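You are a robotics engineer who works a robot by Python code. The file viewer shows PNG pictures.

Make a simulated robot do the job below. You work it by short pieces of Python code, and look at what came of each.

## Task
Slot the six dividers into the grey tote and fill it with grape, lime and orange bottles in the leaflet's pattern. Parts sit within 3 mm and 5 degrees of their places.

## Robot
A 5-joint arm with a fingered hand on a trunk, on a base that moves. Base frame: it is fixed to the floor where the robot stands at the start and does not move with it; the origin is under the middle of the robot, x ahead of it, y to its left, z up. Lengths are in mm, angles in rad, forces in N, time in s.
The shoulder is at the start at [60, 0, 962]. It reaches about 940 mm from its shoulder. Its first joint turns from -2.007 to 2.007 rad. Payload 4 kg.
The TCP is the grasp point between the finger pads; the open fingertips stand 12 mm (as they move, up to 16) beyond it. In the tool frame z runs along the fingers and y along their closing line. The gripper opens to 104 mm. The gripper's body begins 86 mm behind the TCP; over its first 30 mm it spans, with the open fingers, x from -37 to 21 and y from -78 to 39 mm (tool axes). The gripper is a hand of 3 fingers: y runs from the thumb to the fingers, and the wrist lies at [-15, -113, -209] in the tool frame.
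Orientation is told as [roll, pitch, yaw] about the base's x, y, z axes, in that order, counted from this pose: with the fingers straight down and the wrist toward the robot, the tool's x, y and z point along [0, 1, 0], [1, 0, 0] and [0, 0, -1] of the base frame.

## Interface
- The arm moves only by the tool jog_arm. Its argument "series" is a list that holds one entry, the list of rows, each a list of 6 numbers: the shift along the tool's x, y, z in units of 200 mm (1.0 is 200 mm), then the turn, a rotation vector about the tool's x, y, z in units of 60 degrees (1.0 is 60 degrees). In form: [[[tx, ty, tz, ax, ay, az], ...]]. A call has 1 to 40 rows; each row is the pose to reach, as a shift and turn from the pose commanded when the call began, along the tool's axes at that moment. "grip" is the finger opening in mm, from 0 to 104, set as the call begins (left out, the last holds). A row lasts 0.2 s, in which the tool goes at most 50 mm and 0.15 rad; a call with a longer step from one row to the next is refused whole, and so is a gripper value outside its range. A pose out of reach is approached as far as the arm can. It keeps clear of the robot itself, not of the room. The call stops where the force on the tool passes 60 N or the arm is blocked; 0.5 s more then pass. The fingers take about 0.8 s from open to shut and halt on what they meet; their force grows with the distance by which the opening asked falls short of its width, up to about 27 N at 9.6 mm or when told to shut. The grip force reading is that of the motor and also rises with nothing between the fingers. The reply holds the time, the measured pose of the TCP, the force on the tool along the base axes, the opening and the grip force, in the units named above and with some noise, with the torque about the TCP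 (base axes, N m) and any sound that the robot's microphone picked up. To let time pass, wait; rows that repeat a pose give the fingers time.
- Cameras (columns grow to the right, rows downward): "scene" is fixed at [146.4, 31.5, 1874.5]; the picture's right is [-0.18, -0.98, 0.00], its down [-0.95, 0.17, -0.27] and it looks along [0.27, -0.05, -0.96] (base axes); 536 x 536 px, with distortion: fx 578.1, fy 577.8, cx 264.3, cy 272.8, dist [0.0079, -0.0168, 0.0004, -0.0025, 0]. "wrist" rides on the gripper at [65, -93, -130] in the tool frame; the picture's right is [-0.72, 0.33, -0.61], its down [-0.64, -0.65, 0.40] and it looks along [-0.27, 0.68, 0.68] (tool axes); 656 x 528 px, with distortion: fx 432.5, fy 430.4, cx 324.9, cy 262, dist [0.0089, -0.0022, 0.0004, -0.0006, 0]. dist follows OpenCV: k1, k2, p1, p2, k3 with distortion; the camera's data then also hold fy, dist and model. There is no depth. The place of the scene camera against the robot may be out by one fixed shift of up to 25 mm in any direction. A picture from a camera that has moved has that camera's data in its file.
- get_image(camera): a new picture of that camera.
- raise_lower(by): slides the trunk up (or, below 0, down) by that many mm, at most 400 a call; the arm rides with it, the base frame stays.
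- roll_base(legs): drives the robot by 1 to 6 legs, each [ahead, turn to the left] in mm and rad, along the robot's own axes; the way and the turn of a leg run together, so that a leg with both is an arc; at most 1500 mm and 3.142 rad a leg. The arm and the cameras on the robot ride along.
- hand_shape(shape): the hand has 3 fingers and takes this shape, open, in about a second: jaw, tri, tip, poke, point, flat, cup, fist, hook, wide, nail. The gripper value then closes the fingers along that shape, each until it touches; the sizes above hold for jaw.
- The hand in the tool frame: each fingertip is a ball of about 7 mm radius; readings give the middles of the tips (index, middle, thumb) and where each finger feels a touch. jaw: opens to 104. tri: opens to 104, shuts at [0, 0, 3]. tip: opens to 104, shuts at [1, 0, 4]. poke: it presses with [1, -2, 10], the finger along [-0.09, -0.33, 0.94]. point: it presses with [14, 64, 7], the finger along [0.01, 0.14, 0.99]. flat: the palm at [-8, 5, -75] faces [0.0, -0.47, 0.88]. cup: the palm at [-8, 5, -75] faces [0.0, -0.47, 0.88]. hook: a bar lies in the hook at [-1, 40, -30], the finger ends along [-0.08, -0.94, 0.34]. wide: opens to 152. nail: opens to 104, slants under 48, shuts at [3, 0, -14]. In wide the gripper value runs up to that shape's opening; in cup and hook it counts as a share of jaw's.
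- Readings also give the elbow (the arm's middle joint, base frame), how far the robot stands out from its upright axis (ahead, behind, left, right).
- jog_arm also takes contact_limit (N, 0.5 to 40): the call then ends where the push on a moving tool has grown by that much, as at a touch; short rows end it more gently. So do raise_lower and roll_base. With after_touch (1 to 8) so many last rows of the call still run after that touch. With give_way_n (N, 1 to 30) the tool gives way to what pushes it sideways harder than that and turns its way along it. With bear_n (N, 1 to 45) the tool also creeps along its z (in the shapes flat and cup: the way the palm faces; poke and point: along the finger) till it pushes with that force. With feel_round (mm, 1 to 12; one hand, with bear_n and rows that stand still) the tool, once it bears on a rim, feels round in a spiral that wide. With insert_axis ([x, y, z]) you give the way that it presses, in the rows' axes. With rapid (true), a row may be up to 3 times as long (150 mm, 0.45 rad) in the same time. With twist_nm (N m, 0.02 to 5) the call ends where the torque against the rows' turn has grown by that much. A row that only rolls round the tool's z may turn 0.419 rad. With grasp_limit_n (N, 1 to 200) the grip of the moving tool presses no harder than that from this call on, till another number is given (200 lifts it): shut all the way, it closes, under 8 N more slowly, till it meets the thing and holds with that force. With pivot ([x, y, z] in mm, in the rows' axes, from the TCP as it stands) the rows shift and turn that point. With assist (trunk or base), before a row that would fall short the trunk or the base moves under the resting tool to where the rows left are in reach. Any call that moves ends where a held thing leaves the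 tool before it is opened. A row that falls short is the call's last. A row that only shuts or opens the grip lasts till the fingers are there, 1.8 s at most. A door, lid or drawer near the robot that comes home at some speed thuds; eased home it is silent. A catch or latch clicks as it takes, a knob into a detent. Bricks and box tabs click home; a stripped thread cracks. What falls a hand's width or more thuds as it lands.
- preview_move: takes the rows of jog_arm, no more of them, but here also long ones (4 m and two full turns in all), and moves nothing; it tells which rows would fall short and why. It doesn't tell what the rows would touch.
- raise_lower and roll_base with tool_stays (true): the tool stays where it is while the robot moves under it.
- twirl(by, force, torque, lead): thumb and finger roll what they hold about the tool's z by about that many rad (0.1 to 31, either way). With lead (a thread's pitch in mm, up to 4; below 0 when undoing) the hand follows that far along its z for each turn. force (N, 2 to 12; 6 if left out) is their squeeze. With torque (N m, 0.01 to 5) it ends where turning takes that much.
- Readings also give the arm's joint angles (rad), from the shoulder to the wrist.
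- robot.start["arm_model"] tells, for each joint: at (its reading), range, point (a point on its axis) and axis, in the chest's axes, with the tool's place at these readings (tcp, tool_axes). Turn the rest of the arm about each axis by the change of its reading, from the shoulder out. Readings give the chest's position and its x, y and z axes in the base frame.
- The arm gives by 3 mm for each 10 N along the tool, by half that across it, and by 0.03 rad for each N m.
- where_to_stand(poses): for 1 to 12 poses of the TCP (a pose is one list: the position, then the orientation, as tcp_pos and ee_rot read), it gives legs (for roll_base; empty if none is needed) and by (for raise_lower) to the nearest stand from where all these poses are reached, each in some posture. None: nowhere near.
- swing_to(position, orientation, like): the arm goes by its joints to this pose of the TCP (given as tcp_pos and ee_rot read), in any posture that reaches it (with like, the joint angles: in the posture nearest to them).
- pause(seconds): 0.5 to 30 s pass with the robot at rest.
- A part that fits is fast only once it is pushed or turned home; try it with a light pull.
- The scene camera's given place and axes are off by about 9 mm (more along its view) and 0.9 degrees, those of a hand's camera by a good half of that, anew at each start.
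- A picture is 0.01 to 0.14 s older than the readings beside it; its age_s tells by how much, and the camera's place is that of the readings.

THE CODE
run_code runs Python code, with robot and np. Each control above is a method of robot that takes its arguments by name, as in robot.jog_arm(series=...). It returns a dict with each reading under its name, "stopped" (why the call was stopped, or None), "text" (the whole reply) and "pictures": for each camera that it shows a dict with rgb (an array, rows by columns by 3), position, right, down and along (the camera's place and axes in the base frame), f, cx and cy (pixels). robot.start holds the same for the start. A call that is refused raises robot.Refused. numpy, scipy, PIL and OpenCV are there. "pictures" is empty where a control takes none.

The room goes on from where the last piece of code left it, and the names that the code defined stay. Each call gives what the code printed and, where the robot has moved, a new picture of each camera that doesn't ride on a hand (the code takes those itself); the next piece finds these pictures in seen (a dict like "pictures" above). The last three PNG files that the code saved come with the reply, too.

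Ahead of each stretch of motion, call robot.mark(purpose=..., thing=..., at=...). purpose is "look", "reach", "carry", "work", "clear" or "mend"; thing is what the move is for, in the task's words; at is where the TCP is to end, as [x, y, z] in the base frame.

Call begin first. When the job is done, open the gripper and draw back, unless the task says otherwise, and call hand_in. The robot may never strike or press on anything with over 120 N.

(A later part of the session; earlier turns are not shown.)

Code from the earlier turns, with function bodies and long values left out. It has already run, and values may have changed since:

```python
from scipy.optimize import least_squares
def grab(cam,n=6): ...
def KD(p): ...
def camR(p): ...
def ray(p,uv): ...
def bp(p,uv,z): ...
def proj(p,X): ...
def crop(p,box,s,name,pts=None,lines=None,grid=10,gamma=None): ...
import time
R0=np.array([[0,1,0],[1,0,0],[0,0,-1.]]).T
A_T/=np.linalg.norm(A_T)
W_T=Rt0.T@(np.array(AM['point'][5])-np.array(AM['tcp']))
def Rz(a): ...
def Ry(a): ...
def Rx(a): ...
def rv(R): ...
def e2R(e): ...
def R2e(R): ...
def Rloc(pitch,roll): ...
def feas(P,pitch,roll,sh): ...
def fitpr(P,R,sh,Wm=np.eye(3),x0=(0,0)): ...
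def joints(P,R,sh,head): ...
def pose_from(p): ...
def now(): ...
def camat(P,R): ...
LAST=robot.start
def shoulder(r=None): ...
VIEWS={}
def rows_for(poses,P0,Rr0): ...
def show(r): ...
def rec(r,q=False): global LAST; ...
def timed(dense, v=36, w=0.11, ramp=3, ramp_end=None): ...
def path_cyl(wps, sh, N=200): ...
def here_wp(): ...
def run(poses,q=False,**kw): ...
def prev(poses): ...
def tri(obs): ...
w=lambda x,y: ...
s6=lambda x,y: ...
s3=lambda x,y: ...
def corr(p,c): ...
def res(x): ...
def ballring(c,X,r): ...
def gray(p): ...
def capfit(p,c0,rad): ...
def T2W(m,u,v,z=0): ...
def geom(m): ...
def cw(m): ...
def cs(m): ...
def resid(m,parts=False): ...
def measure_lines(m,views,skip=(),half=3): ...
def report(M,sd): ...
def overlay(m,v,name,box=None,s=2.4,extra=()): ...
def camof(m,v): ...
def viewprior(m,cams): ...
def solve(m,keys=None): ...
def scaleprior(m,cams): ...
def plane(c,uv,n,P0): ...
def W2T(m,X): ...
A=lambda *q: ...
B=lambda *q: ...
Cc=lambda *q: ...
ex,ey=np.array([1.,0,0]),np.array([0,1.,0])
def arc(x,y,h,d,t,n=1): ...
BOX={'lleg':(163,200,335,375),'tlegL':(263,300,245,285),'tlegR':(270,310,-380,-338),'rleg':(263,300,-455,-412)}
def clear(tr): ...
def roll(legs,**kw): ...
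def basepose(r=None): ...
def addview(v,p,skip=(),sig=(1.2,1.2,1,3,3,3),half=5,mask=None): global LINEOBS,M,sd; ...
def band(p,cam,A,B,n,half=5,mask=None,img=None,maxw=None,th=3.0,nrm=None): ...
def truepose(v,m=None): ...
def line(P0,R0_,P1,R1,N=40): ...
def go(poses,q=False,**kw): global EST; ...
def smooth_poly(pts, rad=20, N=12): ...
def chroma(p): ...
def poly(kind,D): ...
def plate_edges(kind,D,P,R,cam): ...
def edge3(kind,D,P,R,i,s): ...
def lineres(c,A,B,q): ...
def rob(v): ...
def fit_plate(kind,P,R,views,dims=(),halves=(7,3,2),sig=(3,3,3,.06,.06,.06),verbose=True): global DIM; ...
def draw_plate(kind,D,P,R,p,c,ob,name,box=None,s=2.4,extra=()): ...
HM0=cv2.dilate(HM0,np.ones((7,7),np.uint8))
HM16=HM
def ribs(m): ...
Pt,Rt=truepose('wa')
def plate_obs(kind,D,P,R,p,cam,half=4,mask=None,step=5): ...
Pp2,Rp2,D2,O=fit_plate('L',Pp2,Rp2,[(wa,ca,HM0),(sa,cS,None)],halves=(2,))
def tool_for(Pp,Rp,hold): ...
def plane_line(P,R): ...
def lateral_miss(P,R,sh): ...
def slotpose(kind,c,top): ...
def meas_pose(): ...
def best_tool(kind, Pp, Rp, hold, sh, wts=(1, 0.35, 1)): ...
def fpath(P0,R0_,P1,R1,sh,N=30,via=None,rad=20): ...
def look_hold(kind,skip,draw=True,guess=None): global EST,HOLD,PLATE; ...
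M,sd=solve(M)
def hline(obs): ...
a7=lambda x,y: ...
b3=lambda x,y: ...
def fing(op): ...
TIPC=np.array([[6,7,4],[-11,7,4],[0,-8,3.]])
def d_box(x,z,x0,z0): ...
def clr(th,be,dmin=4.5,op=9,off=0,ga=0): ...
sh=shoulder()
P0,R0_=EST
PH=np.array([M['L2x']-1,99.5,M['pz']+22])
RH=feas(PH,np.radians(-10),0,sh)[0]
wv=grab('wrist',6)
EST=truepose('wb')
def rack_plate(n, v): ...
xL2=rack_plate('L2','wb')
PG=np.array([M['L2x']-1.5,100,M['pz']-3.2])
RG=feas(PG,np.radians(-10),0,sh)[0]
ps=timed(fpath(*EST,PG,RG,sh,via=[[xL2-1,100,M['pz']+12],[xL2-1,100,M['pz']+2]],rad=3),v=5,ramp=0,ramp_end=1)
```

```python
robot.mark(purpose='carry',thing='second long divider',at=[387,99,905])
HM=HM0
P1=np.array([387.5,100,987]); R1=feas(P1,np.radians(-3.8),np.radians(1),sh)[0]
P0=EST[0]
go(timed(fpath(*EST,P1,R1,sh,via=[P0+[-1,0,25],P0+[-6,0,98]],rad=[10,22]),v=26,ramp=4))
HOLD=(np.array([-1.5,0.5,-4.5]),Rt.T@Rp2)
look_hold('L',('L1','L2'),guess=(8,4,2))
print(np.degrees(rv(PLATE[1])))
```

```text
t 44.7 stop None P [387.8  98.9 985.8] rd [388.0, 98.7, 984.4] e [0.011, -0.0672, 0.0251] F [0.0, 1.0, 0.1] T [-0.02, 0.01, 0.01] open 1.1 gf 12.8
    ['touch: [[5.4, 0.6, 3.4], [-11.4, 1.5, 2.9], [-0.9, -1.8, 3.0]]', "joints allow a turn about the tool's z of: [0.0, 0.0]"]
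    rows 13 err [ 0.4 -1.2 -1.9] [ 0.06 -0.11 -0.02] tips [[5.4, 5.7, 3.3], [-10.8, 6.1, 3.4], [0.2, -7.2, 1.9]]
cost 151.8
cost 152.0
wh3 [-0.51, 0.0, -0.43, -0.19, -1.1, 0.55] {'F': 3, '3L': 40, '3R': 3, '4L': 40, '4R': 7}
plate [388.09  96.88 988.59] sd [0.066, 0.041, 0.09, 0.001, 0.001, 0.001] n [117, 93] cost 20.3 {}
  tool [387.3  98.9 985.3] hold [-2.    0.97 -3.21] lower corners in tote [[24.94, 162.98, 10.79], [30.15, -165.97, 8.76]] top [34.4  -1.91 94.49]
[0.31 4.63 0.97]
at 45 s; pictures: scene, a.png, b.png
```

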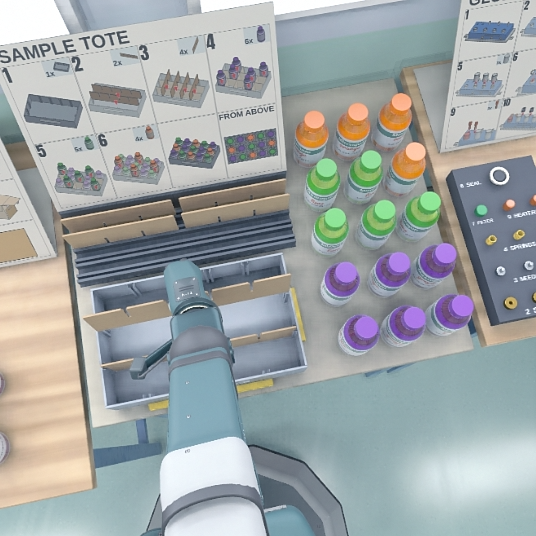

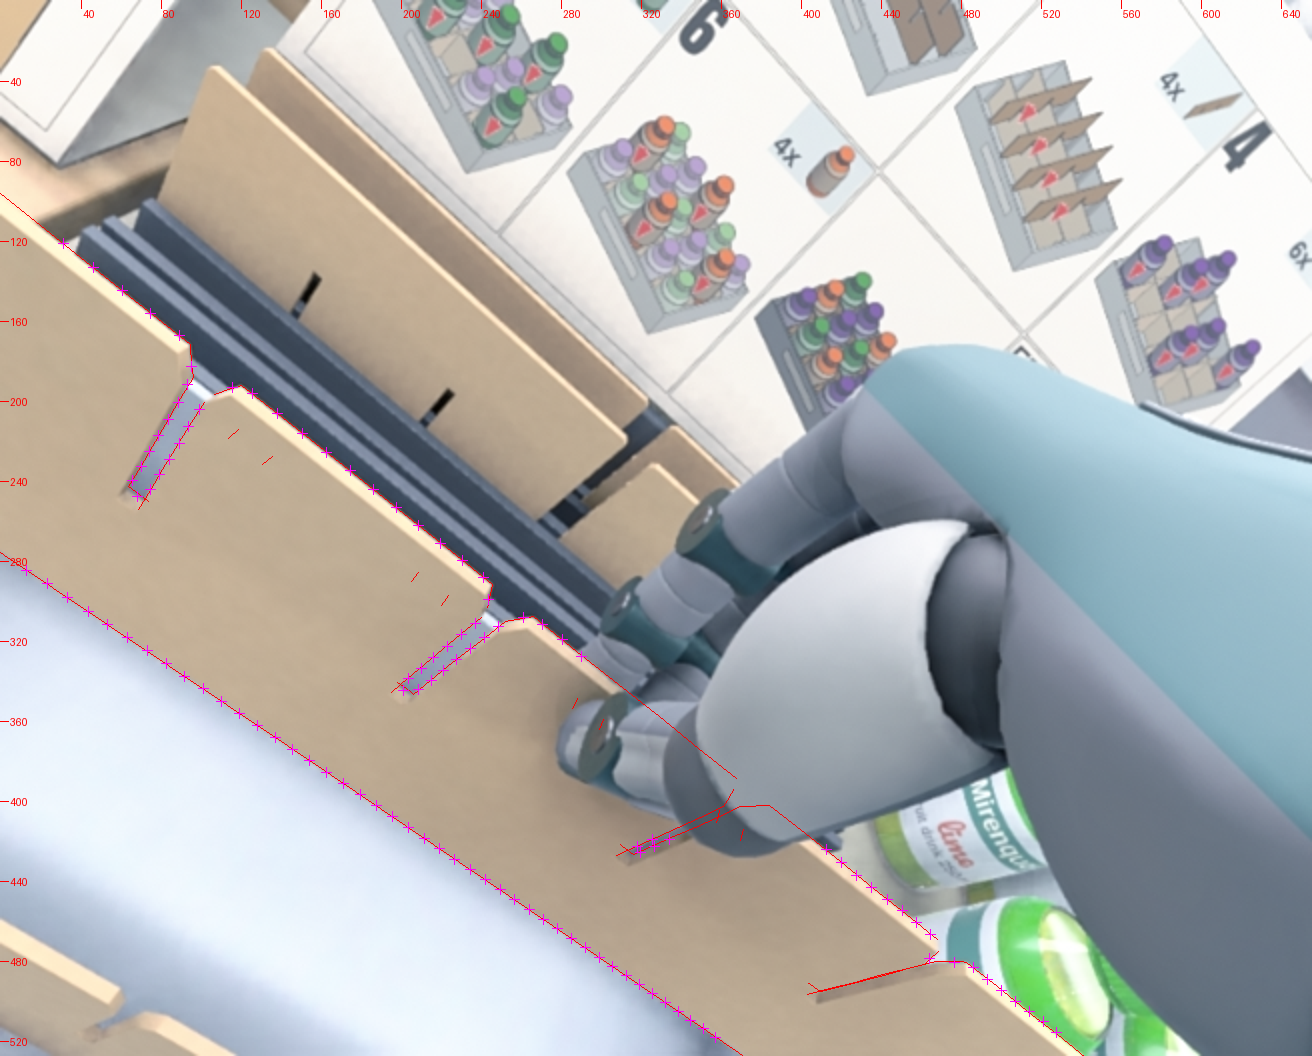

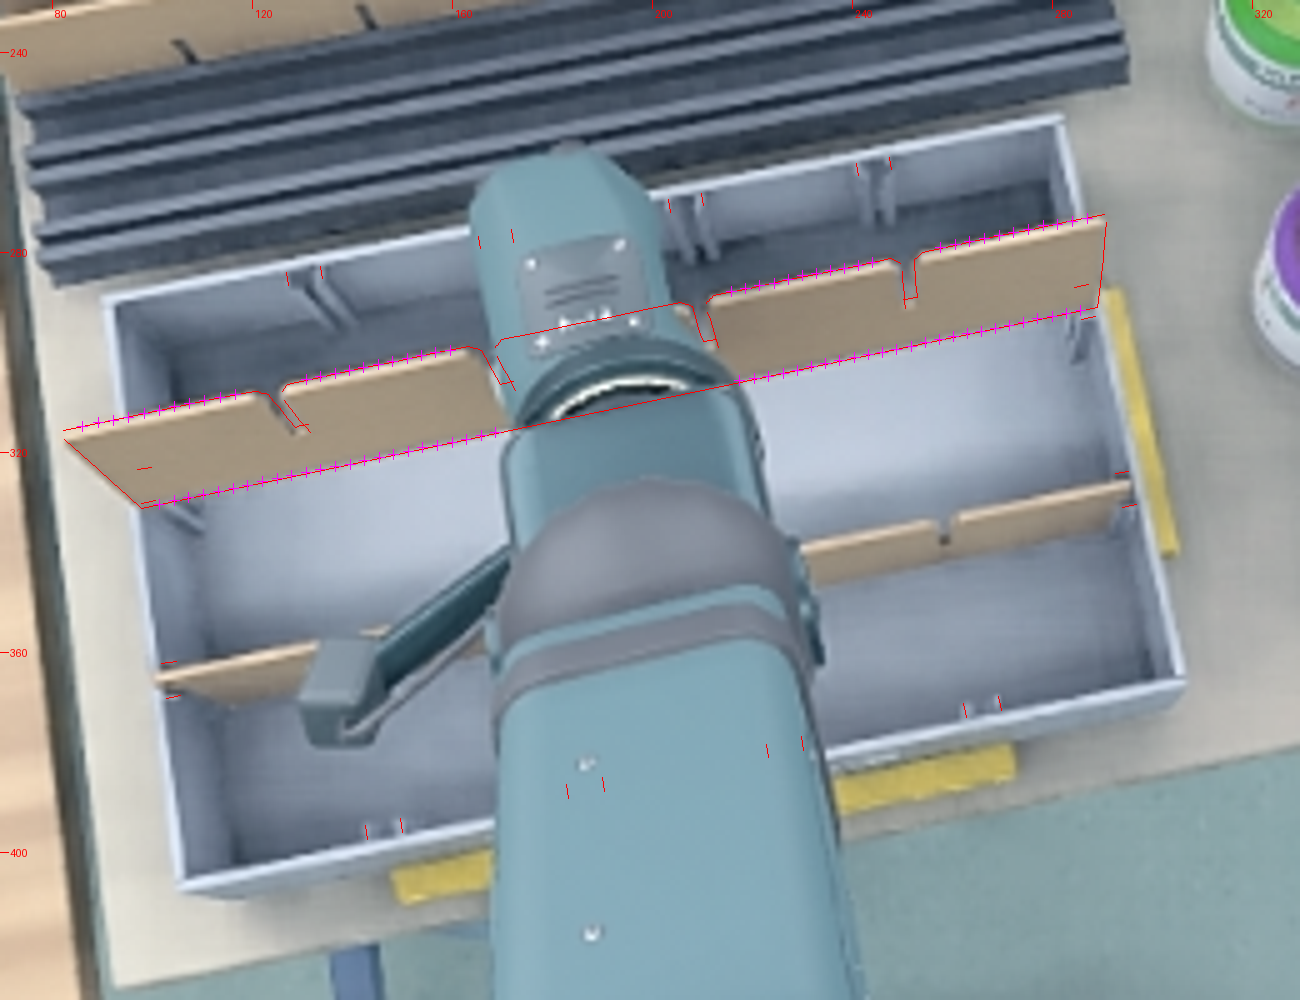

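```python
def static_fit(kind,P,R,v,sig=(1,3,1,.003,.02,.003),mask=None):
    p=VIEWS[v]; return fit_plate(kind,np.array(P,float),R,[(p,camof(M,v),HM0 if mask is None else mask)],halves=(3,2),sig=sig)
for v in('wh3','wb','wh2','wh1','wa','w6'):
    r=static_fit('S',[M['3Lx'],M['3Ly'],M['pz']],np.eye(3),v); print(v,(r[0]-[M['3Lx'],M['3Ly'],M['pz']]).round(2))
P1,R1,x,e=best_tool('L',*slotpose('L',33.5,M['tz']+85+4),HOLD,sh); print(P1,x,e,lateral_miss(*tool_for(*slotpose('L',33.5,985),HOLD),sh))
```

```text
plate [554.45 202.59 910.69] sd [0.348, 0.128, 0.294, 0.002, 0.008, 0.002] n [60] cost 18.8 {}
wh3 [-2.24 -0.99  2.44]
plate [556.87 203.57 908.45] sd [0.732, 3.0, 0.685, 0.002, 0.02, 0.002] n [23] cost 0.7 {}
wb [ 0.18 -0.    0.19]
plate [556.81 202.75 908.62] sd [0.944, 0.264, 0.485, 0.003, 0.02, 0.003] n [3] cost 0.3 {}
wh2 [ 0.12 -0.83  0.36]
plate [554.98 203.65 909.83] sd [0.572, 0.251, 0.398, 0.002, 0.012, 0.003] n [14] cost 5.7 {}
wh1 [-1.71  0.07  1.58]
plate [554.72 203.5  910.33] sd [0.476, 0.184, 0.334, 0.002, 0.012, 0.003] n [29] cost 7.0 {}
wa [-1.97 -0.07  2.08]
plate [555.5  203.34 910.38] sd [0.453, 0.163, 0.521, 0.002, 0.012, 0.002] n [49] cost 6.5 {}
w6 [-1.19 -0.24  2.12]
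[386.99  99.75 979.8 ] [-0.15  0.02] [0.73 0.23 0.68] -14.70073747348588
at 45 s; pictures: none, as the robot has not moved
```

```python
P1,R1,x,e=best_tool('L',*slotpose('L',33.5,M['tz']+85+5),HOLD,sh,wts=(.9,.5,1))
P1=P1+[0,-0.7,0]
go(timed(fpath(*EST,P1,R1,sh),v=10,w=.04,ramp=1))
v=look_hold('L',('L1','L2'),draw=False); print(np.degrees(rv(PLATE[1])))
r=static_fit('S',[M['3Lx'],M['3Ly'],M['pz']],np.eye(3),v); print(v,(r[0]-[M['3Lx'],M['3Ly'],M['pz']]).round(2))
```

```text
t 45.5 stop None P [387.2 100.4 979.9] rd [385.8, 100.1, 979.2] e [0.0196, -0.143, 0.0181] F [0.2, -0.2, -0.2] T [-0.03, 0.01, 0.01] open 1.1 gf 13.0
    ['touch: [[5.0, 1.2, 2.5], [-10.3, 1.2, 3.1], [0.0, -2.0, 3.0]]', "joints allow a turn about the tool's z of: [0.0, 0.0]"]
    rows 3 err [-0.3  1.3 -1.2] [ 0.14  0.23 -0.08] tips [[5.4, 5.7, 3.3], [-10.8, 6.1, 3.4], [0.2, -7.2, 1.9]]
cost 153.3
cost 153.2
wh4 [-0.62, -0.0, -0.13, 0.13, -0.91, -0.18] {'3L': 40, '3R': 4, '4L': 40, '4R': 5}
plate [387.22  98.32 983.01] sd [0.07, 0.04, 0.083, 0.001, 0.001, 0.001] n [118, 94] cost 20.6 {}
  tool [386.6 100.4 979.8] hold [-2.    1.05 -3.14] lower corners in tote [[31.26, 165.32, 6.49], [34.97, -163.62, 1.36]] top [33.54 -0.47 88.92]
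[0.89 0.28 0.69]
plate [554.48 203.41 910.34] sd [0.337, 0.122, 0.265, 0.002, 0.008, 0.002] n [46] cost 17.5 {}
wh4 [-2.21 -0.17  2.09]
at 46 s; pictures: scene
```

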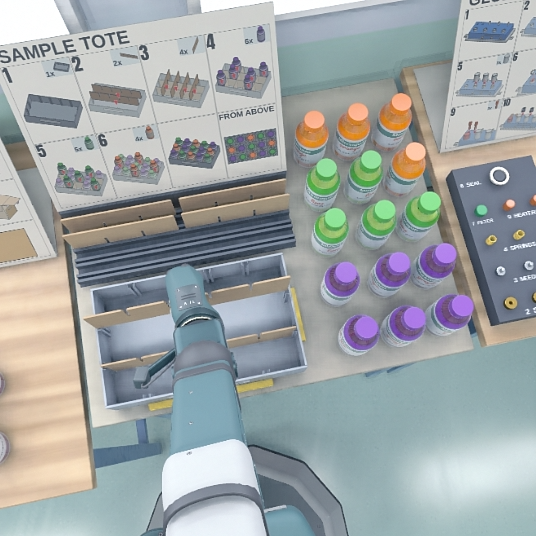

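```python
P1=EST[0]+[0.2,-0.5,-3]; R1=feas(P1,*fitpr(*EST,sh)[0],sh)[0]
P2=P1+[0,0,-73]
r=go([(P1,R1)]+timed(line(P1,R1,P2,R1),v=5,ramp=0,ramp_end=0),contact_limit=7)
v=look_hold('L',('L1','L2'))
```

```text
t 49.0 stop None P [386.7 100.3 905.4] rd [385.3, 98.3, 904.8] e [0.0192, -0.1427, 0.0169] F [-1.6, 0.9, 4.2] T [0.01, 0.01, -0.01] open 0.9 gf 12.7
    ['touch: [[4.6, 0.3, 3.3], [-11.1, 0.8, 3.3], [0.6, -2.2, 2.8]]', "joints allow a turn about the tool's z of: [0.0, 0.0]"]
    rows 16 err [-0.8 -0.6  1.3] [-0.01  0.03 -0.06] tips [[5.4, 5.7, 3.3], [-10.8, 6.1, 3.4], [0.2, -7.2, 1.9]]
cost 156.7
cost 156.5
wh5 [-0.39, -0.67, 0.62, -0.89, 2.37, 0.39] {'F': 24, 'Lf': 5, 'Rt': 8, '3L': 30, '3R': 4, '4L': 29, '4R': 6}
plate [386.69  97.82 909.82] sd [0.072, 0.041, 0.084, 0.001, 0.001, 0.001] n [118, 94] cost 15.8 {}
  tool [386.3  99.6 906. ] hold [-1.74  0.87 -3.74] lower corners in tote [[33.33, 163.61, -69.1], [33.33, -165.39, -69.44]] top [33.   -0.97 15.73]
at 49 s; pictures: scene, a.png, b.png
```

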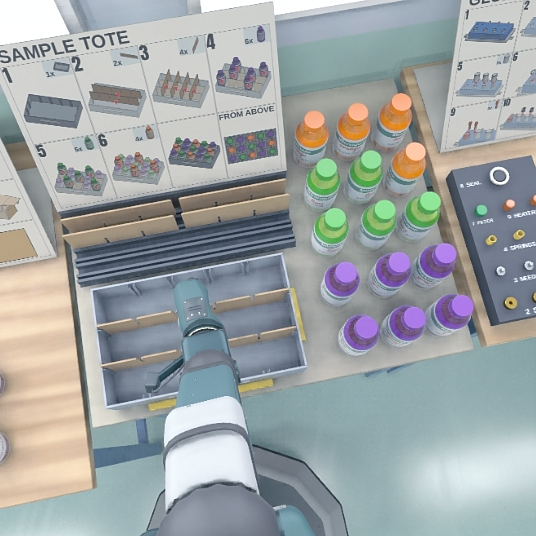

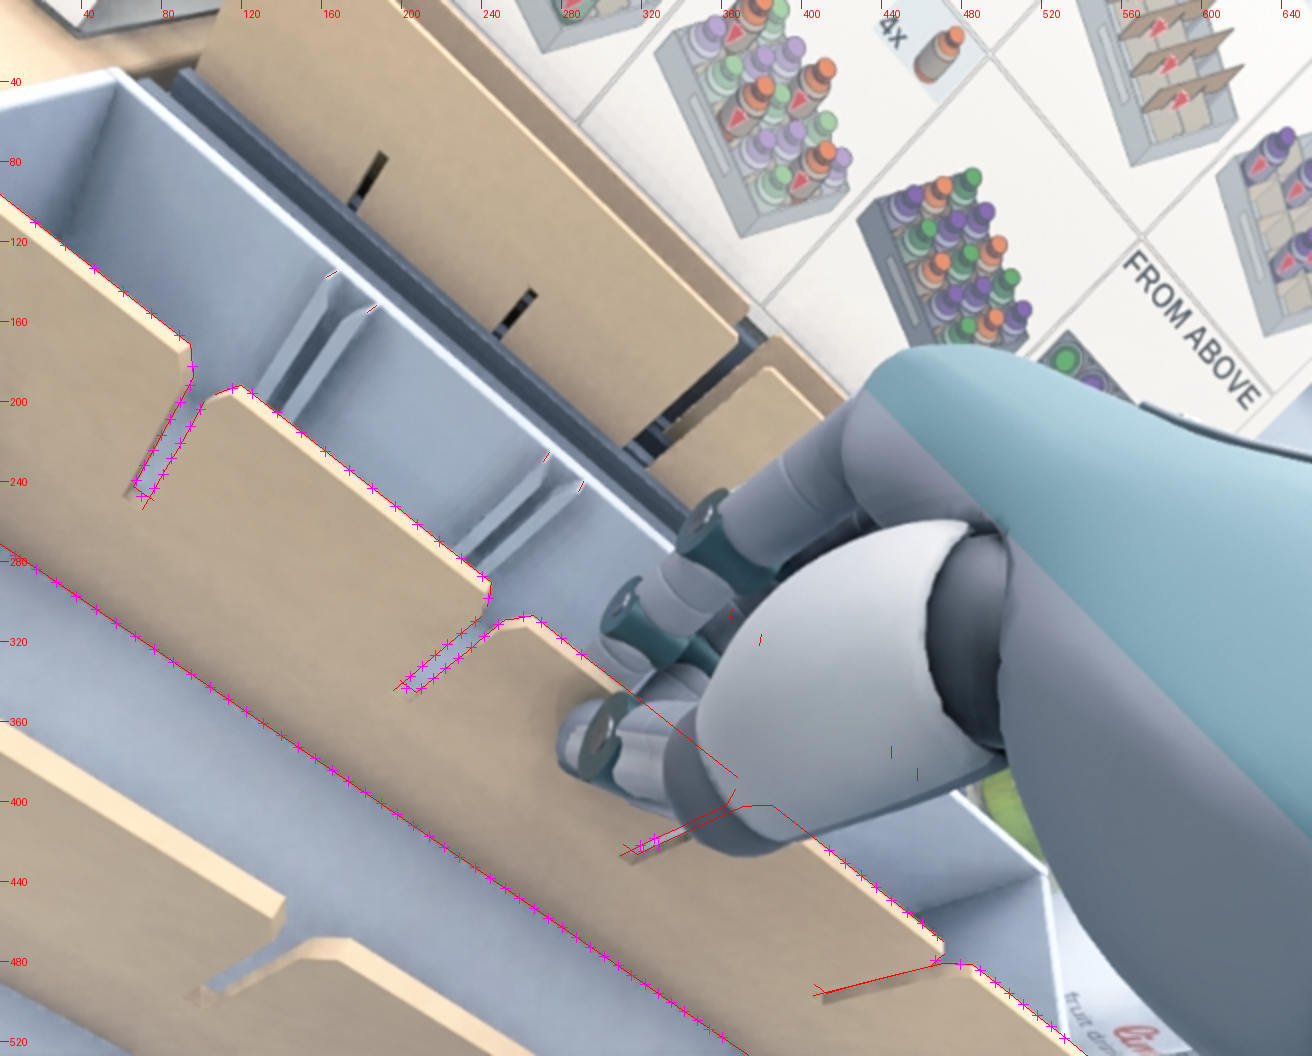

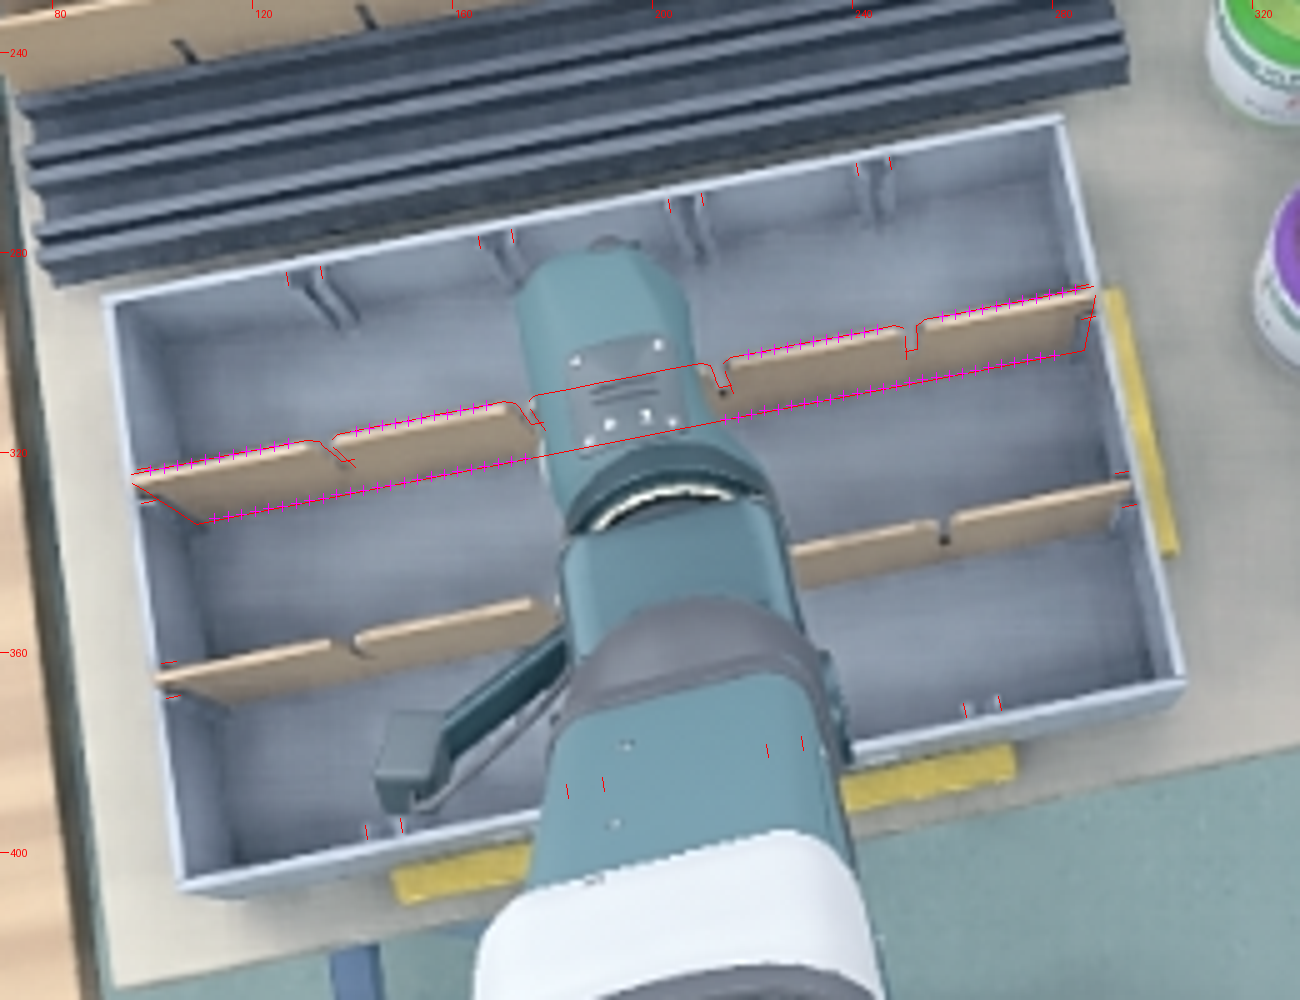

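```python
from scipy.optimize import minimize
def traj(b,legs,n=14):
    out=[np.array(b)[None]]
    for d,t in legs: out.append(arc(*out[-1][-1],d,t,n)[1:])
    return np.concatenate(out)
TP=np.array([(155,50),(147,120),(128,195),(105,210),(0,212),(-150,212),(-170,150),(-170,-110),(0,-112),(122,-112),(140,-70)])
def clear_v(tr):
    o=[]
    for k,(a,b,c,d) in BOX.items():
        dx=np.maximum(np.maximum(a-tr[:,0],tr[:,0]-b),0); dy=np.maximum(np.maximum(c-tr[:,1],tr[:,1]-d),0); o.append(np.hypot(dx,dy)-329)
    c,s=np.cos(tr[:,2:]),np.sin(tr[:,2:]); X=tr[:,:1]+c*TP[:,0]-s*TP[:,1]; Y=tr[:,1:2]+s*TP[:,0]+c*TP[:,1]
    o.append(np.hypot(np.maximum(129-X,0),np.maximum(322-Y,0)).min(1)-5); o.append((229-X).min(1)-5)
    return np.min(o,0)
def sh_of(b,z=None): return np.array([b[0]+60*np.cos(b[2]),b[1]+60*np.sin(b[2]),shoulder()[2] if z is None else z])
def plan_stand(b0,P,R,nlegs=2,Dmax=672,xmin=-250,cl=25,hpref=None,qmax=1.87):
    wv=P+R@W_T; best=None; sg=-1 if (wv[1]-(R@A_T)[1]/(R@A_T)[0]*(wv[0]+150))>b0[1] else 1
    def un(x): return [(x[2*i]*500,x[2*i+1]) for i in range(nlegs)]
    def end(x): return traj(b0,un(x),1)[-1]
    def cost(x):
        L=un(x); e=end(x); c=sum(abs(d) for d,t in L)/1000+sum(t*t/(abs(d)/600+.12) for d,t in L)*.25
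        if hpref is not None: c+=1.5*(e[2]-hpref)**2
        return c+(np.linalg.norm(wv-sh_of(e))/700)**4*.5
    def ineq(x):
        tr=traj(b0,un(x)); e=tr[-1]; s=sh_of(e); v=wv-s; q1=e[2]-np.arctan2(v[1],v[0])
        return np.r_[(clear_v(tr)[1:]-min(cl,clear_v(tr[:1])[0]))/50,(tr[:,0]-xmin)/50,(Dmax-np.linalg.norm(v))/50,qmax-abs(q1),sg*x[::2]-.1]
    for t0 in([0,0],[-.3,.6],[.3,-.3],[-.6,0],[0,.7]):
        x0=np.array([[sg*1.6/nlegs,t0[i]] for i in range(nlegs)]).ravel()
        r=minimize(cost,x0,method='SLSQP',constraints=[{'type':'eq','fun':lambda x:lateral_miss(P,R,sh_of(end(x)))/50},{'type':'ineq','fun':ineq}],options=dict(maxiter=200))
        if r.success and ineq(r.x).min()>-.02 and(best is None or r.fun<best.fun): best=r
    if best is None: return None
    L=un(best.x); tr=traj(b0,L); e=tr[-1]; j=joints(P,R,sh_of(e),e[2])
    print('  legs',[(round(d),round(np.degrees(t),1)) for d,t in L],'end',e[:2].round(),np.degrees(e[2]).round(1),'clear',clear_v(tr).min().round(),'xmin',tr[:,0].min().round(),'D',j['D'],'q1',j['q1'],'q6',j.get('q6'),'cost',round(best.fun,2))
    return L,e
TH,BE=-32,-20
RPICK=Ry(np.radians(BE))@Rx(np.radians(TH))@R0
print(clr(TH,BE),clr(TH,BE,off=-2.5))
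def pickP(n,dep=9.5,off=-2.5): return np.array([M[n+'x']+off,M[n+'y']+1.5,M['pz']-dep])
def holdguess(lam):
    Rr=Ry(np.radians(-lam))@Rx(np.radians(TH))@R0; return Rr.T@np.array([0,-1.5,9.]),Rr.T
def slotS(v,top): return T2W(M,0,v)*[1,1,0]+[0,0,top],Rz(M['tyaw']+np.pi/2)
for lam in (9,):
  b=basepose()
  for n,v in(('3L',100.5),('3R',33.5),('4L',-33.5),('4R',-100.5)):
    print(n); o=plan_stand(b,pickP(n),RPICK,1,Dmax=680) or plan_stand(b,pickP(n),RPICK,2,Dmax=680,hpref=np.radians(-98)); b=o[1]
    Pd,Rd=tool_for(*slotS(v,M['tz']+15),holdguess(lam))
    print(' slot',v); o=plan_stand(b,Pd,Rd,1) or plan_stand(b,Pd,Rd,2); b=o[1]
```

```text
{'dep': np.float64(9.2), 'nb': np.float64(0.0), 'leaf': np.float64(-0.7), 'gap': np.float64(1.5), 'tipdepth': [13.0, 4.5, 14.3], 'az': np.float64(-28.0)} {'dep': np.float64(9.2), 'nb': np.float64(2.5), 'leaf': np.float64(1.4), 'gap': np.float64(-0.9), 'tipdepth': [13.0, 4.5, 14.3], 'az': np.float64(-28.0)}
3L
Traceback (most recent call last):
  File "code38", line 45, in <module>
    print(n); o=plan_stand(b,pickP(n),RPICK,1,Dmax=680) or plan_stand(b,pickP(n),RPICK,2,Dmax=680,hpref=np.radians(-98)); b=o[1]
                                                                                                                            ~^^^
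TypeError: 'NoneType' object is not subscriptable
at 49 s; pictures: none, as the robot has not moved
```

```python
b=basepose(); P,R=pickP('3L'),RPICK
print(b,P,P+R@W_T,R@A_T,clear_v(b[None]),lateral_miss(P,R,sh_of(b)))
tr=traj(b,[(-250,.35),(-280,-.6)]); print(tr[-1],clear_v(tr).round(),lateral_miss(P,R,sh_of(tr[-1])),joints(P,R,sh_of(tr[-1]),tr[-1,2]))
```

```text
[-144.5   123.1    -1.56] [554.19 205.08 898.76] [ 384.16  303.11 1034.17] [ 0.8  -0.42 -0.43] [44.44] -459.62187235807926
[-206.27  642.97   -1.81] [ 44.  35.  26.  19.  13.   8.   5.   2.   2.   2.   4.   8.  12.  18.  24.  31.  38.  45.  52.  59.  67.  74.  82.  89.  97. 104. 105.  97.  89.] -34.8532727558721 {'D': 679, 'q1': np.float64(-1.376), 'q2': np.float64(1.412), 'q4': np.float64(0.681), 'q6': np.float64(-0.076), 'off': np.float64(-0.0472), 'elbow': array([  88.,  441., 1178.]), 'wrist': array([ 384.,  303., 1034.])}
at 49 s; pictures: none, as the robot has not moved
```

```python
def plan_stand(b0,P,R,nlegs=2,Dmax=672,xmin=-260,cl=22,hpref=None,qmax=1.87,ntry=25,quiet=False):
    wv=P+R@W_T; best=None; a=R@A_T; dy=(wv[1]-a[1]/a[0]*(wv[0]+150))-b0[1]; sg=-np.sign(dy)
    def un(x): return [(x[2*i]*500,x[2*i+1]) for i in range(nlegs)]
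    def end(x): return traj(b0,un(x),1)[-1]
    def cost(x):
        L=un(x); e=end(x); c=sum(abs(d) for d,t in L)/1000+sum(t*t/(abs(d)/600+.12) for d,t in L)*.25
        if hpref is not None: c+=1.0*(e[2]-hpref)**2
        return c+(np.linalg.norm(wv-sh_of(e))/700)**4*.5
    c0=min(cl,clear_v(np.array(b0)[None])[0]-1)
    def ineq(x):
        tr=traj(b0,un(x)); e=tr[-1]; s=sh_of(e); v=wv-s; q1=e[2]-np.arctan2(v[1],v[0])
        return np.r_[(clear_v(tr)[1:]-c0)/50,(tr[1:,0]-xmin)/50,(Dmax-np.linalg.norm(v))/50,qmax-abs(q1),sg*x[::2]-.1]
    rg=np.random.default_rng(0)
    for k in range(ntry):
        f=rg.dirichlet(np.ones(nlegs)*3)*(abs(dy)+60)*sg/500; x0=np.c_[f,rg.normal(0,.45,nlegs)].ravel()
        r=least_squares(lambda x:np.r_[lateral_miss(P,R,sh_of(end(x)))/50,np.minimum(ineq(x),0),(x-x0)*.01],x0,max_nfev=40)
        if r.cost>.003: continue
        r2=minimize(cost,r.x,method='SLSQP',constraints=[{'type':'eq','fun':lambda x:lateral_miss(P,R,sh_of(end(x)))/50},{'type':'ineq','fun':ineq}],options=dict(maxiter=60))
        for x in(r.x,r2.x):
            if ineq(x).min()>-.03 and abs(lateral_miss(P,R,sh_of(end(x))))<.7 and(best is None or cost(x)<cost(best)): best=x
        if best is not None and k>=5: break
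    if best is None: return None
    L=un(best); tr=traj(b0,L); e=tr[-1]; j=joints(P,R,sh_of(e),e[2])
    if not quiet: print('  legs',[(round(d),round(float(np.degrees(t)),1)) for d,t in L],'end',e[:2].round(),np.degrees(e[2]).round(1),'clear',clear_v(tr).min().round(),'xmin',tr[:,0].min().round(),'D',j['D'],'q1',j['q1'],'q6',j.get('q6'),'cost',round(cost(best),2))
    return L,e
t0=time.time()
for order in ((('3L',100.5),('3R',33.5),('4L',-33.5),('4R',-100.5)),):
  b=basepose()
  for n,v in order:
    print(n); o=plan_stand(b,pickP(n),RPICK,2,Dmax=686,hpref=np.radians(-98)) or plan_stand(b,pickP(n),RPICK,3,Dmax=688); 
    if o is None: print('none'); continue
    b=o[1]
    Pd,Rd=tool_for(*slotS(v,M['tz']+15),holdguess(9))
    print(' slot',v); o=plan_stand(b,Pd,Rd,2) or plan_stand(b,Pd,Rd,3); b=o[1]
print(time.time()-t0)
```

```text
3L
  legs [(-50, 19.5), (-505, -33.7)] end [-180.  669.] -103.8 clear 22.0 xmin -205.0 D 668 q1 -1.323 q6 -0.142 cost 1.21
 slot 100.5
  legs [(810, 22.9), (294, 32.6)] end [ -88. -398.] -48.2 clear 22.0 xmin -238.0 D 592 q1 -1.87 q6 -0.2 cost 1.52
3R
  legs [(-269, -35.6), (-615, -15.6)] end [-178.  457.] -99.4 clear 21.0 xmin -208.0 D 660 q1 -1.246 q6 -0.178 cost 1.47
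 slot 33.5
  legs [(653, 14.3), (299, 36.8)] end [ -87. -463.] -48.2 clear 21.0 xmin -213.0 D 591 q1 -1.87 q6 -0.204 cost 1.39
4L
  legs [(-442, -44.3), (-726, -10.2)] end [-136.  661.] -102.7 clear 20.0 xmin -232.0 D 650 q1 -1.304 q6 -0.222 cost 1.73
 slot -33.5
  legs [(777, 11.4), (446, 43.0)] end [ -79. -518.] -48.2 clear 19.0 xmin -230.0 D 576 q1 -1.87 q6 -0.245 cost 1.62
4R
  legs [(-438, -44.8), (-587, -2.6)] end [-176.  470.] -95.7 clear 18.0 xmin -221.0 D 686 q1 -1.182 q6 -0.025 cost 1.67
 slot -100.5
  legs [(42, -15.9), (997, 53.5), (50, 9.8)] end [ -69. -568.] -48.2 clear 21.0 xmin -260.0 D 557 q1 -1.87 q6 -0.297 cost 1.55
15.953356742858887
at 49 s; pictures: none, as the robot has not moved
```

```python
TH=-30; RPICK=Ry(np.radians(BE))@Rx(np.radians(TH))@R0
b=basepose(); sh=shoulder()
legs,e=plan_stand(b,pickP('3L'),RPICK,2,Dmax=680,hpref=np.radians(-98),cl=28)
def pr_of(P,R,s): return fitpr(P,R,s,x0=(-.3,-.5))[0]
def carry_pose(b,q1,r,z,pr):
    s=sh_of(b); az=b[2]-q1; R=Rz(az)@Rloc(*pr); d=(-Rloc(*pr)@W_T)[1]
    return np.r_[s[:2]+(Rz(az)@[r,d,0])[:2],z],R
def hand_track(b,legs,P):
    tr=traj(b,legs,4); l=Rz(-b[2])@(P-[b[0],b[1],0]); return np.array([Rz(t[2])@l+[t[0],t[1],0] for t in tr]).round()
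prP=pr_of(pickP('3L'),RPICK,sh_of(e)); q1P=joints(pickP('3L'),RPICK,sh_of(e),e[2])['q1']; print(prP,q1P)
PC,RC=carry_pose(b,q1P,580,1030,prP); print(PC,hand_track(b,legs,PC)[:,:2].tolist())
def cyl(P0,R0_,wps,sh):
    x0=fitpr(P0,R0_,sh,x0=here_wp()[1:])[0]
    return path_cyl([(P0,*x0)]+[(np.array(P,float),*(x0 if pr is None else pr)) for P,pr in wps],sh)
robot.mark(purpose='clear',thing='second long divider',at=PC.round().tolist())
ps=[EST]+timed(cyl(*EST,[(EST[0]+[0,0,25],None),(PC,prP)],sh),v=34,w=.12,ramp=2)
print(prev(ps)[:60])
go(ps,grip=9)
robot.mark(purpose='reach',thing='short divider',at=pickP('3L').round().tolist())
roll(legs); print('planned',e); EST=meas_pose()
print('miss',lateral_miss(pickP('3L'),RPICK,shoulder()))
```

```text
legs [(-50, 23.9), (-493, -37.9)] end [-201.  653.] -103.5 clear 28.0 xmin -222.0 D 680 q1 -1.344 q6 -0.052 cost 1.33
[-0.46 -0.55] -1.344
[ 421.12  -67.72 1030.  ] [[421.0, -68.0], [437.0, 5.0], [446.0, 78.0], [446.0, 153.0], [439.0, 226.0], [399.0, 244.0], [362.0, 267.0], [329.0, 297.0], [301.0, 331.0]]
every row is in reach
fingertips at the last pose, as now be
t 53.6 stop None P [ 420.9  -70.8 1027.6] rd [421.9, -69.9, 1028.1] e [-0.5219, -0.3506, 0.2374] F [0.2, -0.4, 0.4] T [0.0, 0.03, 0.03] open 11.0 gf 0.1
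    ["joints allow a turn about the tool's z of: [0.0, 0.0]"]
    rows 11 err [ 0.3 -2.6 -2.2] [ 0.12 -0.13 -0.39] tips [[5.6, 10.5, 4.6], [-11.9, 12.2, 4.0], [-0.7, -12.5, 2.7]]
t 58.0 stop None P [ 299.6  331.3 1029.3] rd [298.7, 329.7, 1028.9] e [-0.5234, -0.3523, -0.0033] F [0.6, 1.0, 0.0] T [-0.01, -0.01, 0.0] open 11.0 gf 0.0
   base [-204.6, 652.6, -1.8014] [-206.9, 655.9, -1.805] [286.0, 286.0, 601.0, 326.0] shoulder [-218.3  594.2 1161.8]
planned [-201.47  652.87   -1.81]
miss -1.5773807173438854
at 58 s; pictures: scene
```

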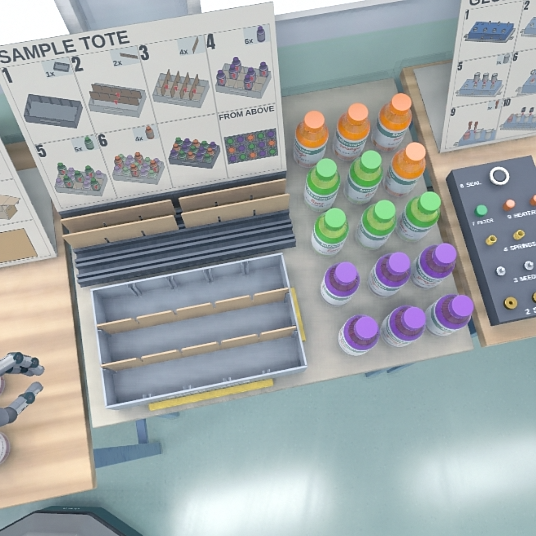

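```python
S2=grab('scene',10); HM=HM16
VIEWS['wc']=grab('wrist',4)
sh=shoulder()
def pick_tool(n,sh,dep=9.3,off=-2.5,dy=1.5):
    P=np.array([M[n+'x']+off,M[n+'y']+dy,M['pz']-dep]); x,e=fitpr(P,RPICK,sh,np.diag([1,.3,1]),x0=(-.45,-.55)); return P,feas(P,*x,sh)[0],x
PG,RG,xg=pick_tool('3L',sh); PH=PG+[2.5,0,34]
ps=timed(cyl(*EST,[(PH+[-45,22,40],xg),(PH,xg)],sh),v=38,ramp=2,ramp_end=3)
print(prev(ps)[:200])
go(ps)
print(LAST['joint angles'],LAST['chest position'])
wv=grab('wrist',6); addview('wd',wv,skip=('L1','L2'),half=6)
overlay(M,'wd','a.png',s=2,extra=ribs(M)); overlay(M,'wc','b.png',s=2,extra=ribs(M))
```

```text
every row is in reach
fingertips at the last pose, as now bent (base frame): [[569.0, 208.0, 930.0], [567.0, 193.0, 938.0], [545.0, 204.0, 926.0]]
t 61.4 stop None P [559.6 206.3 932.6] rd [557.7, 206.7, 933.2] e [-0.521, -0.3538, 0.0018] F [0.6, 0.1, 0.1] T [-0.01, 0.02, 0.0] open 11.0 gf 0.0
    ["joints allow a turn about the tool's z of: [0.0, 0.0]"]
    rows 11 err [ 2.   1.4 -0.1] [ 0.14 -0.13 -0.04] tips [[5.6, 10.5, 4.6], [-11.9, 12.2, 4.0], [-0.7, -12.5, 2.7]]
[-1.344, 1.361, 0.0, 0.674, 0.0, -0.007, -0.546] [-204.5, 652.3, 1161.8]
cost 158.6
cost 158.7
wd [-1.1, -0.0, -0.2, -0.41, -1.18, -1.37] {'3L': 31, '3R': 7, '4L': 20, '4R': 22}
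at 61 s; pictures: scene, a.png, b.png
```

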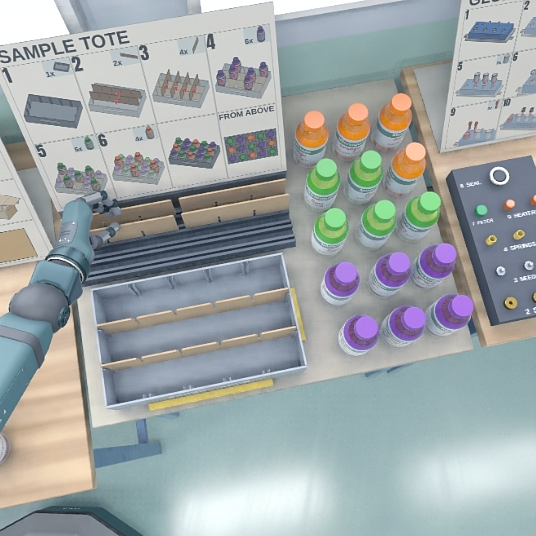

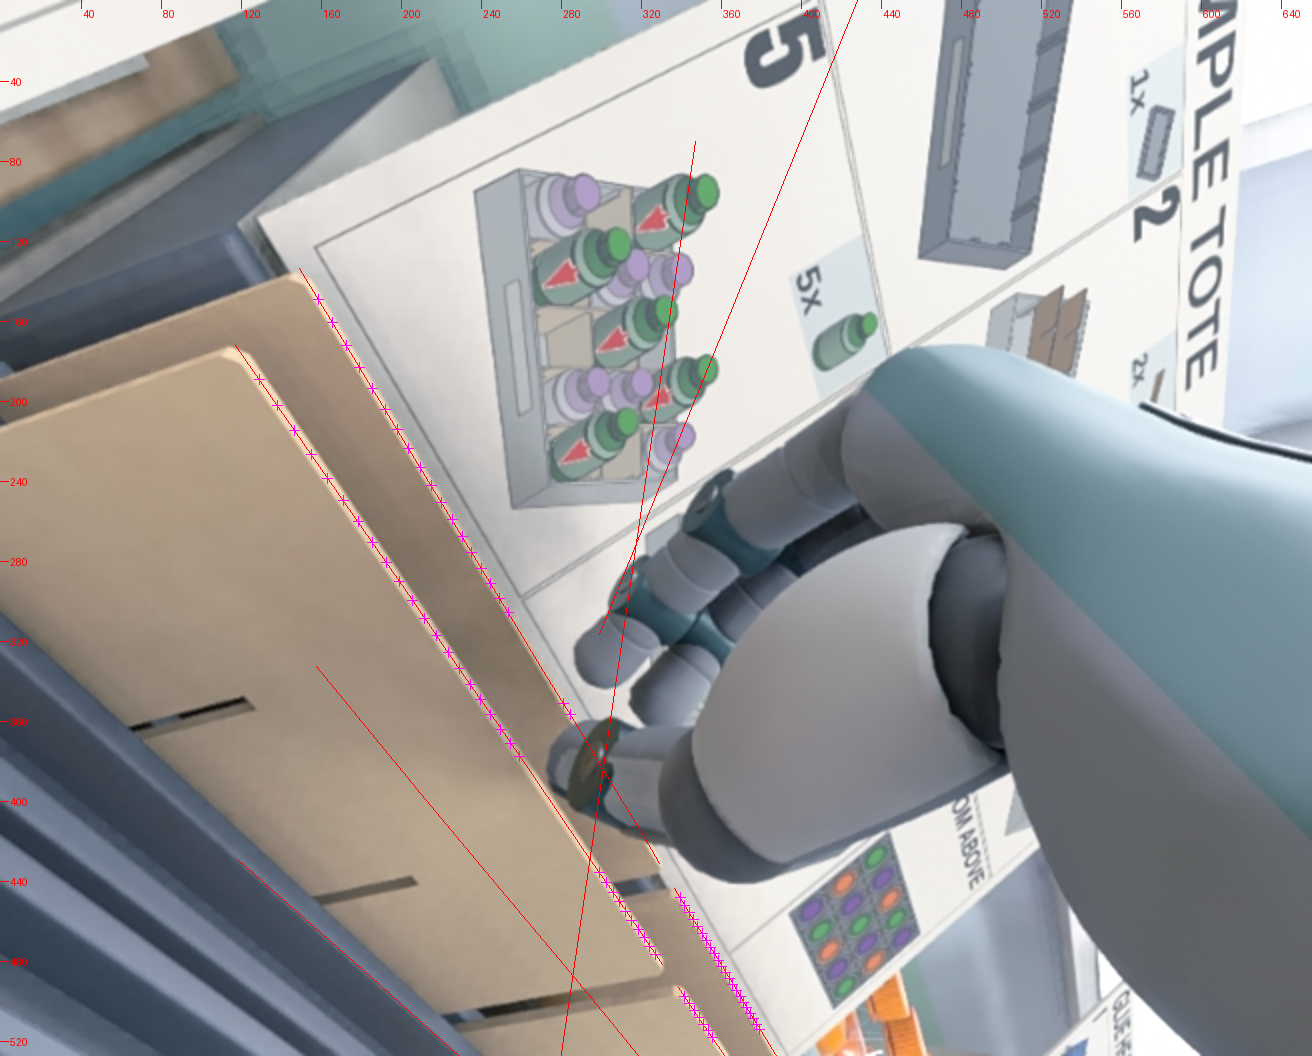

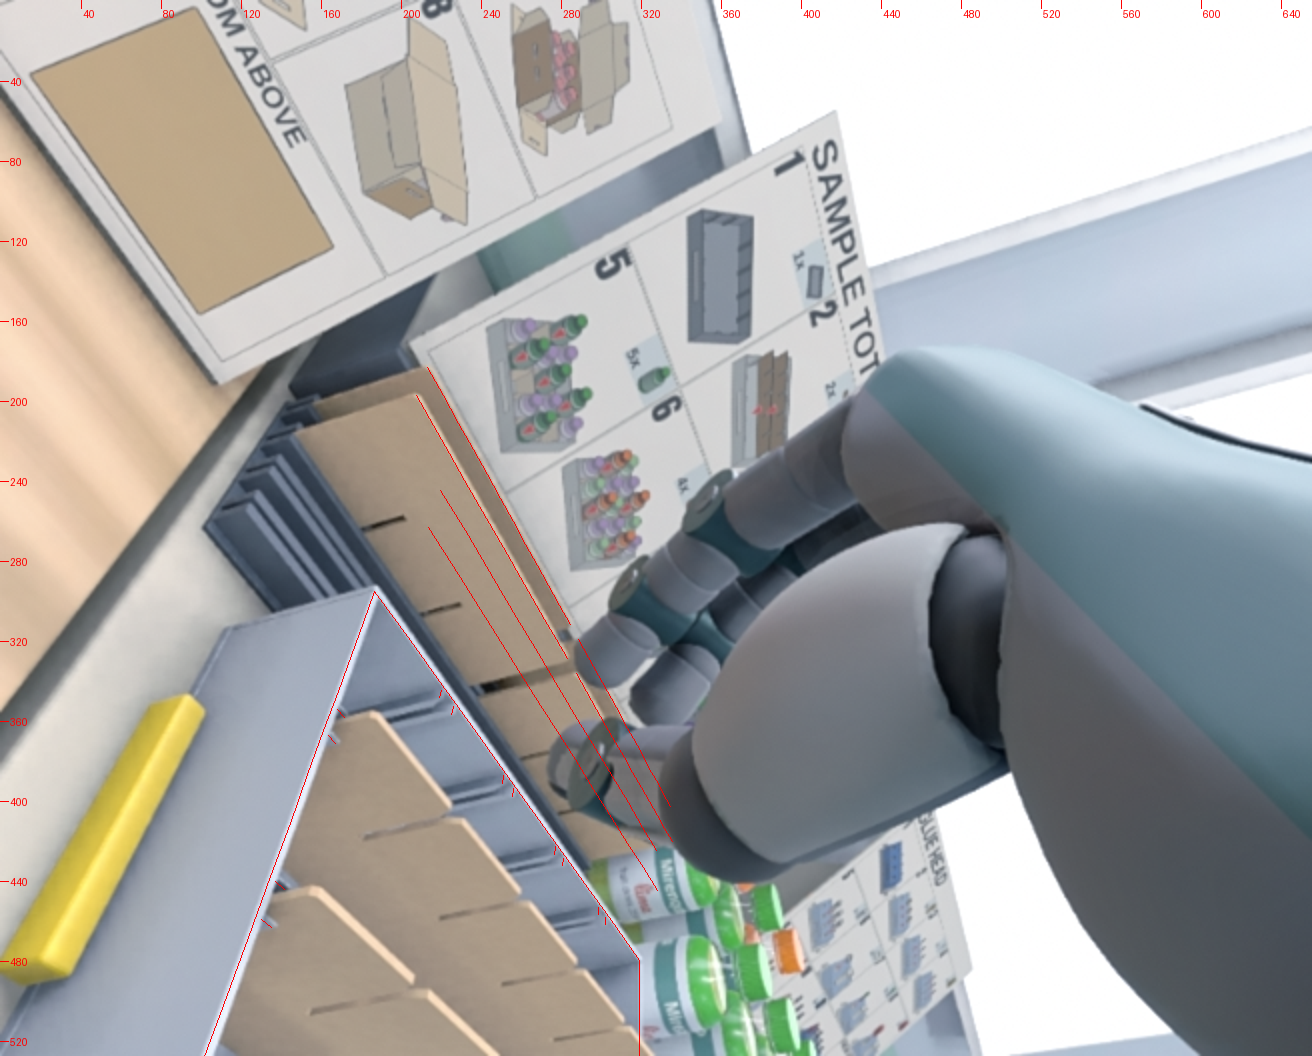

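```python
t0=time.time()
addview('wc',VIEWS['wc'],skip=('L1','L2'),half=3)
M,sd=solve(M); print({k:round(float(M[k]),4) for k in list(M)[:29]},cw(M).round(4).tolist(),[round(sd['cw%d'%i],4) for i in range(6)],time.time()-t0)
for v in ('wb','wh3','wh5','wc','wd'): print(v,[round(float(M[v+'_%d'%i]),2) for i in range(6)])
EST=truepose('wd'); print(EST[0],np.degrees(R2e(EST[1])))
c=camof(M,'wd'); v2=lambda x,y:np.array([x,y])/2-.5
print('3L slot tops',plane(c,[v2(245,697),v2(255,709),v2(412,876),v2(418,884)],ex,[M['3Lx']-1.5,0,0]).round(1).tolist(),'left edge',plane(c,[v2(100,391)],ex,[M['3Lx']+1.5,0,0]))
print('riser',tri([(c,v2(232,228)),(camof(M,'wc'),v2(400,343)),(camof(M,'w4'),Cc(1128,78)[0])]))
```

```text
cost 174.2
cost 166.4
wc [-0.14, -0.09, -0.9, -0.03, 1.19, 0.77] {'F': 33, 'Lf': 35, 'Rt': 9, '3L': 40, '3R': 9, '4L': 40, '4R': 8}
cost 164.7
{'tx': 353.4627, 'ty': 99.1494, 'tyaw': 0.001, 'tz': 894.7302, 'tL': 335.9751, 'tW': 201.9862, 'pz': 908.7956, 'LL': 328.5312, 'SL': 194.8154, 'cz': 955.6035, 'cr': 17.6685, 'L1x': 496.5816, 'L1y': 99.5982, 'L1a': 0.0008, 'L2x': 526.5873, 'L2y': 99.665, 'L2a': 0.0007, '3Lx': 556.5655, '3Ly': 204.0616, '3La': 0.0008, '3Rx': 556.7512, '3Ry': -4.7678, '3Ra': 0.0, '4Lx': 586.6471, '4Ly': 204.3178, '4La': 0.001, '4Rx': 586.8057, '4Ry': -4.9975, '4Ra': 0.001} [4.7091, -4.4296, -7.5778, -0.0002, 0.0028, 0.0092] [np.float64(0.4324), np.float64(0.4947), np.float64(1.0774), np.float64(0.0016), np.float64(0.0014), np.float64(0.0015)] 89.95007586479187
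wb [0.08, -0.0, -0.4, 0.02, 0.83, 0.96]
wh3 [-0.3, 0.01, -0.36, -0.04, -1.24, 0.41]
wh5 [-0.11, -0.53, 0.72, -0.86, 2.55, 0.23]
wc [0.22, -0.24, -0.53, -0.13, 0.92, 0.66]
wd [-0.79, 0.01, 0.18, -0.21, -1.29, -1.02]
[558.82 206.27 932.74] [-29.87 -20.35   0.05]
3L slot tops [[555.1, 238.2, 867.3], [555.1, 234.5, 867.1], [555.1, 171.2, 867.4], [555.1, 167.6, 867.1]] left edge [[558.07 301.33 884.15]]
riser (array([607.69, 309.03, 890.39]), [0.8, 1.8, 1.3])
at 61 s; pictures: none, as the robot has not moved
```

```python
def descend_grip(n,xp=None,dep=9.3,off=-2.5):
    sh=shoulder(); PG,RG,xg=pick_tool(n,sh,dep,off,dy=1.0); xp=M[n+'x'] if xp is None else xp
    ps=timed(fpath(*EST,PG,RG,sh,via=[[xp-.3,PG[1],M['pz']+17],[xp-.5,PG[1],M['pz']+1]],rad=3),v=5,ramp=0,ramp_end=1)
    r=go(ps,contact_limit=4)
    Pm=meas_pose()[0]
    if Pm[2]<PG[2]+2.2:
        if r['stopped']: go([EST],grip=0,grasp_limit_n=13)
        else:
            rec(robot.jog_arm(series=[[[0.]*6]],grip=0,grasp_limit_n=13)); print(LAST['fingertips'])
        return True
    return False
print(descend_grip('3L'))
wv=grab('wrist',3); crop(wv,(100,150,480,528),3.2,'a.png',grid=20)
```

```text
t 63.3 stop None P [553.1 205.  901.6] rd [551.6, 204.0, 899.8] e [-0.522, -0.3533, -0.0025] F [0.0, 0.6, -0.2] T [0.01, 0.02, -0.01] open 11.0 gf 0.0
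    ["joints allow a turn about the tool's z of: [0.0, 0.0]"]
    rows 8 err [-1.7 -0.6  1.2] [ 0.06 -0.07 -0.19] tips [[5.6, 10.5, 4.6], [-11.9, 12.2, 4.0], [-0.7, -12.5, 2.7]]
t 64.4 stop None P [553.  204.9 901.6] rd [551.5, 203.9, 899.7] e [-0.5224, -0.3528, -0.0022] F [-0.4, 0.0, -0.4] T [0.01, 0.05, 0.03] open 3.3 gf 13.4
    ['mean force: [0.07, 0.23, 0.35]', 'touch: [[4.9, 1.0, 2.6], [-12.4, 2.9, 1.5], [1.2, -1.8, 3.4]]', "joints allow a turn about the tool's z of: [0.0, 0.0]"]
[[5.4, 4.9, 3.5], [-11.2, 7.6, 3.9], [0.3, -6.5, 1.8]]
True
at 64 s; pictures: scene, a.png
```

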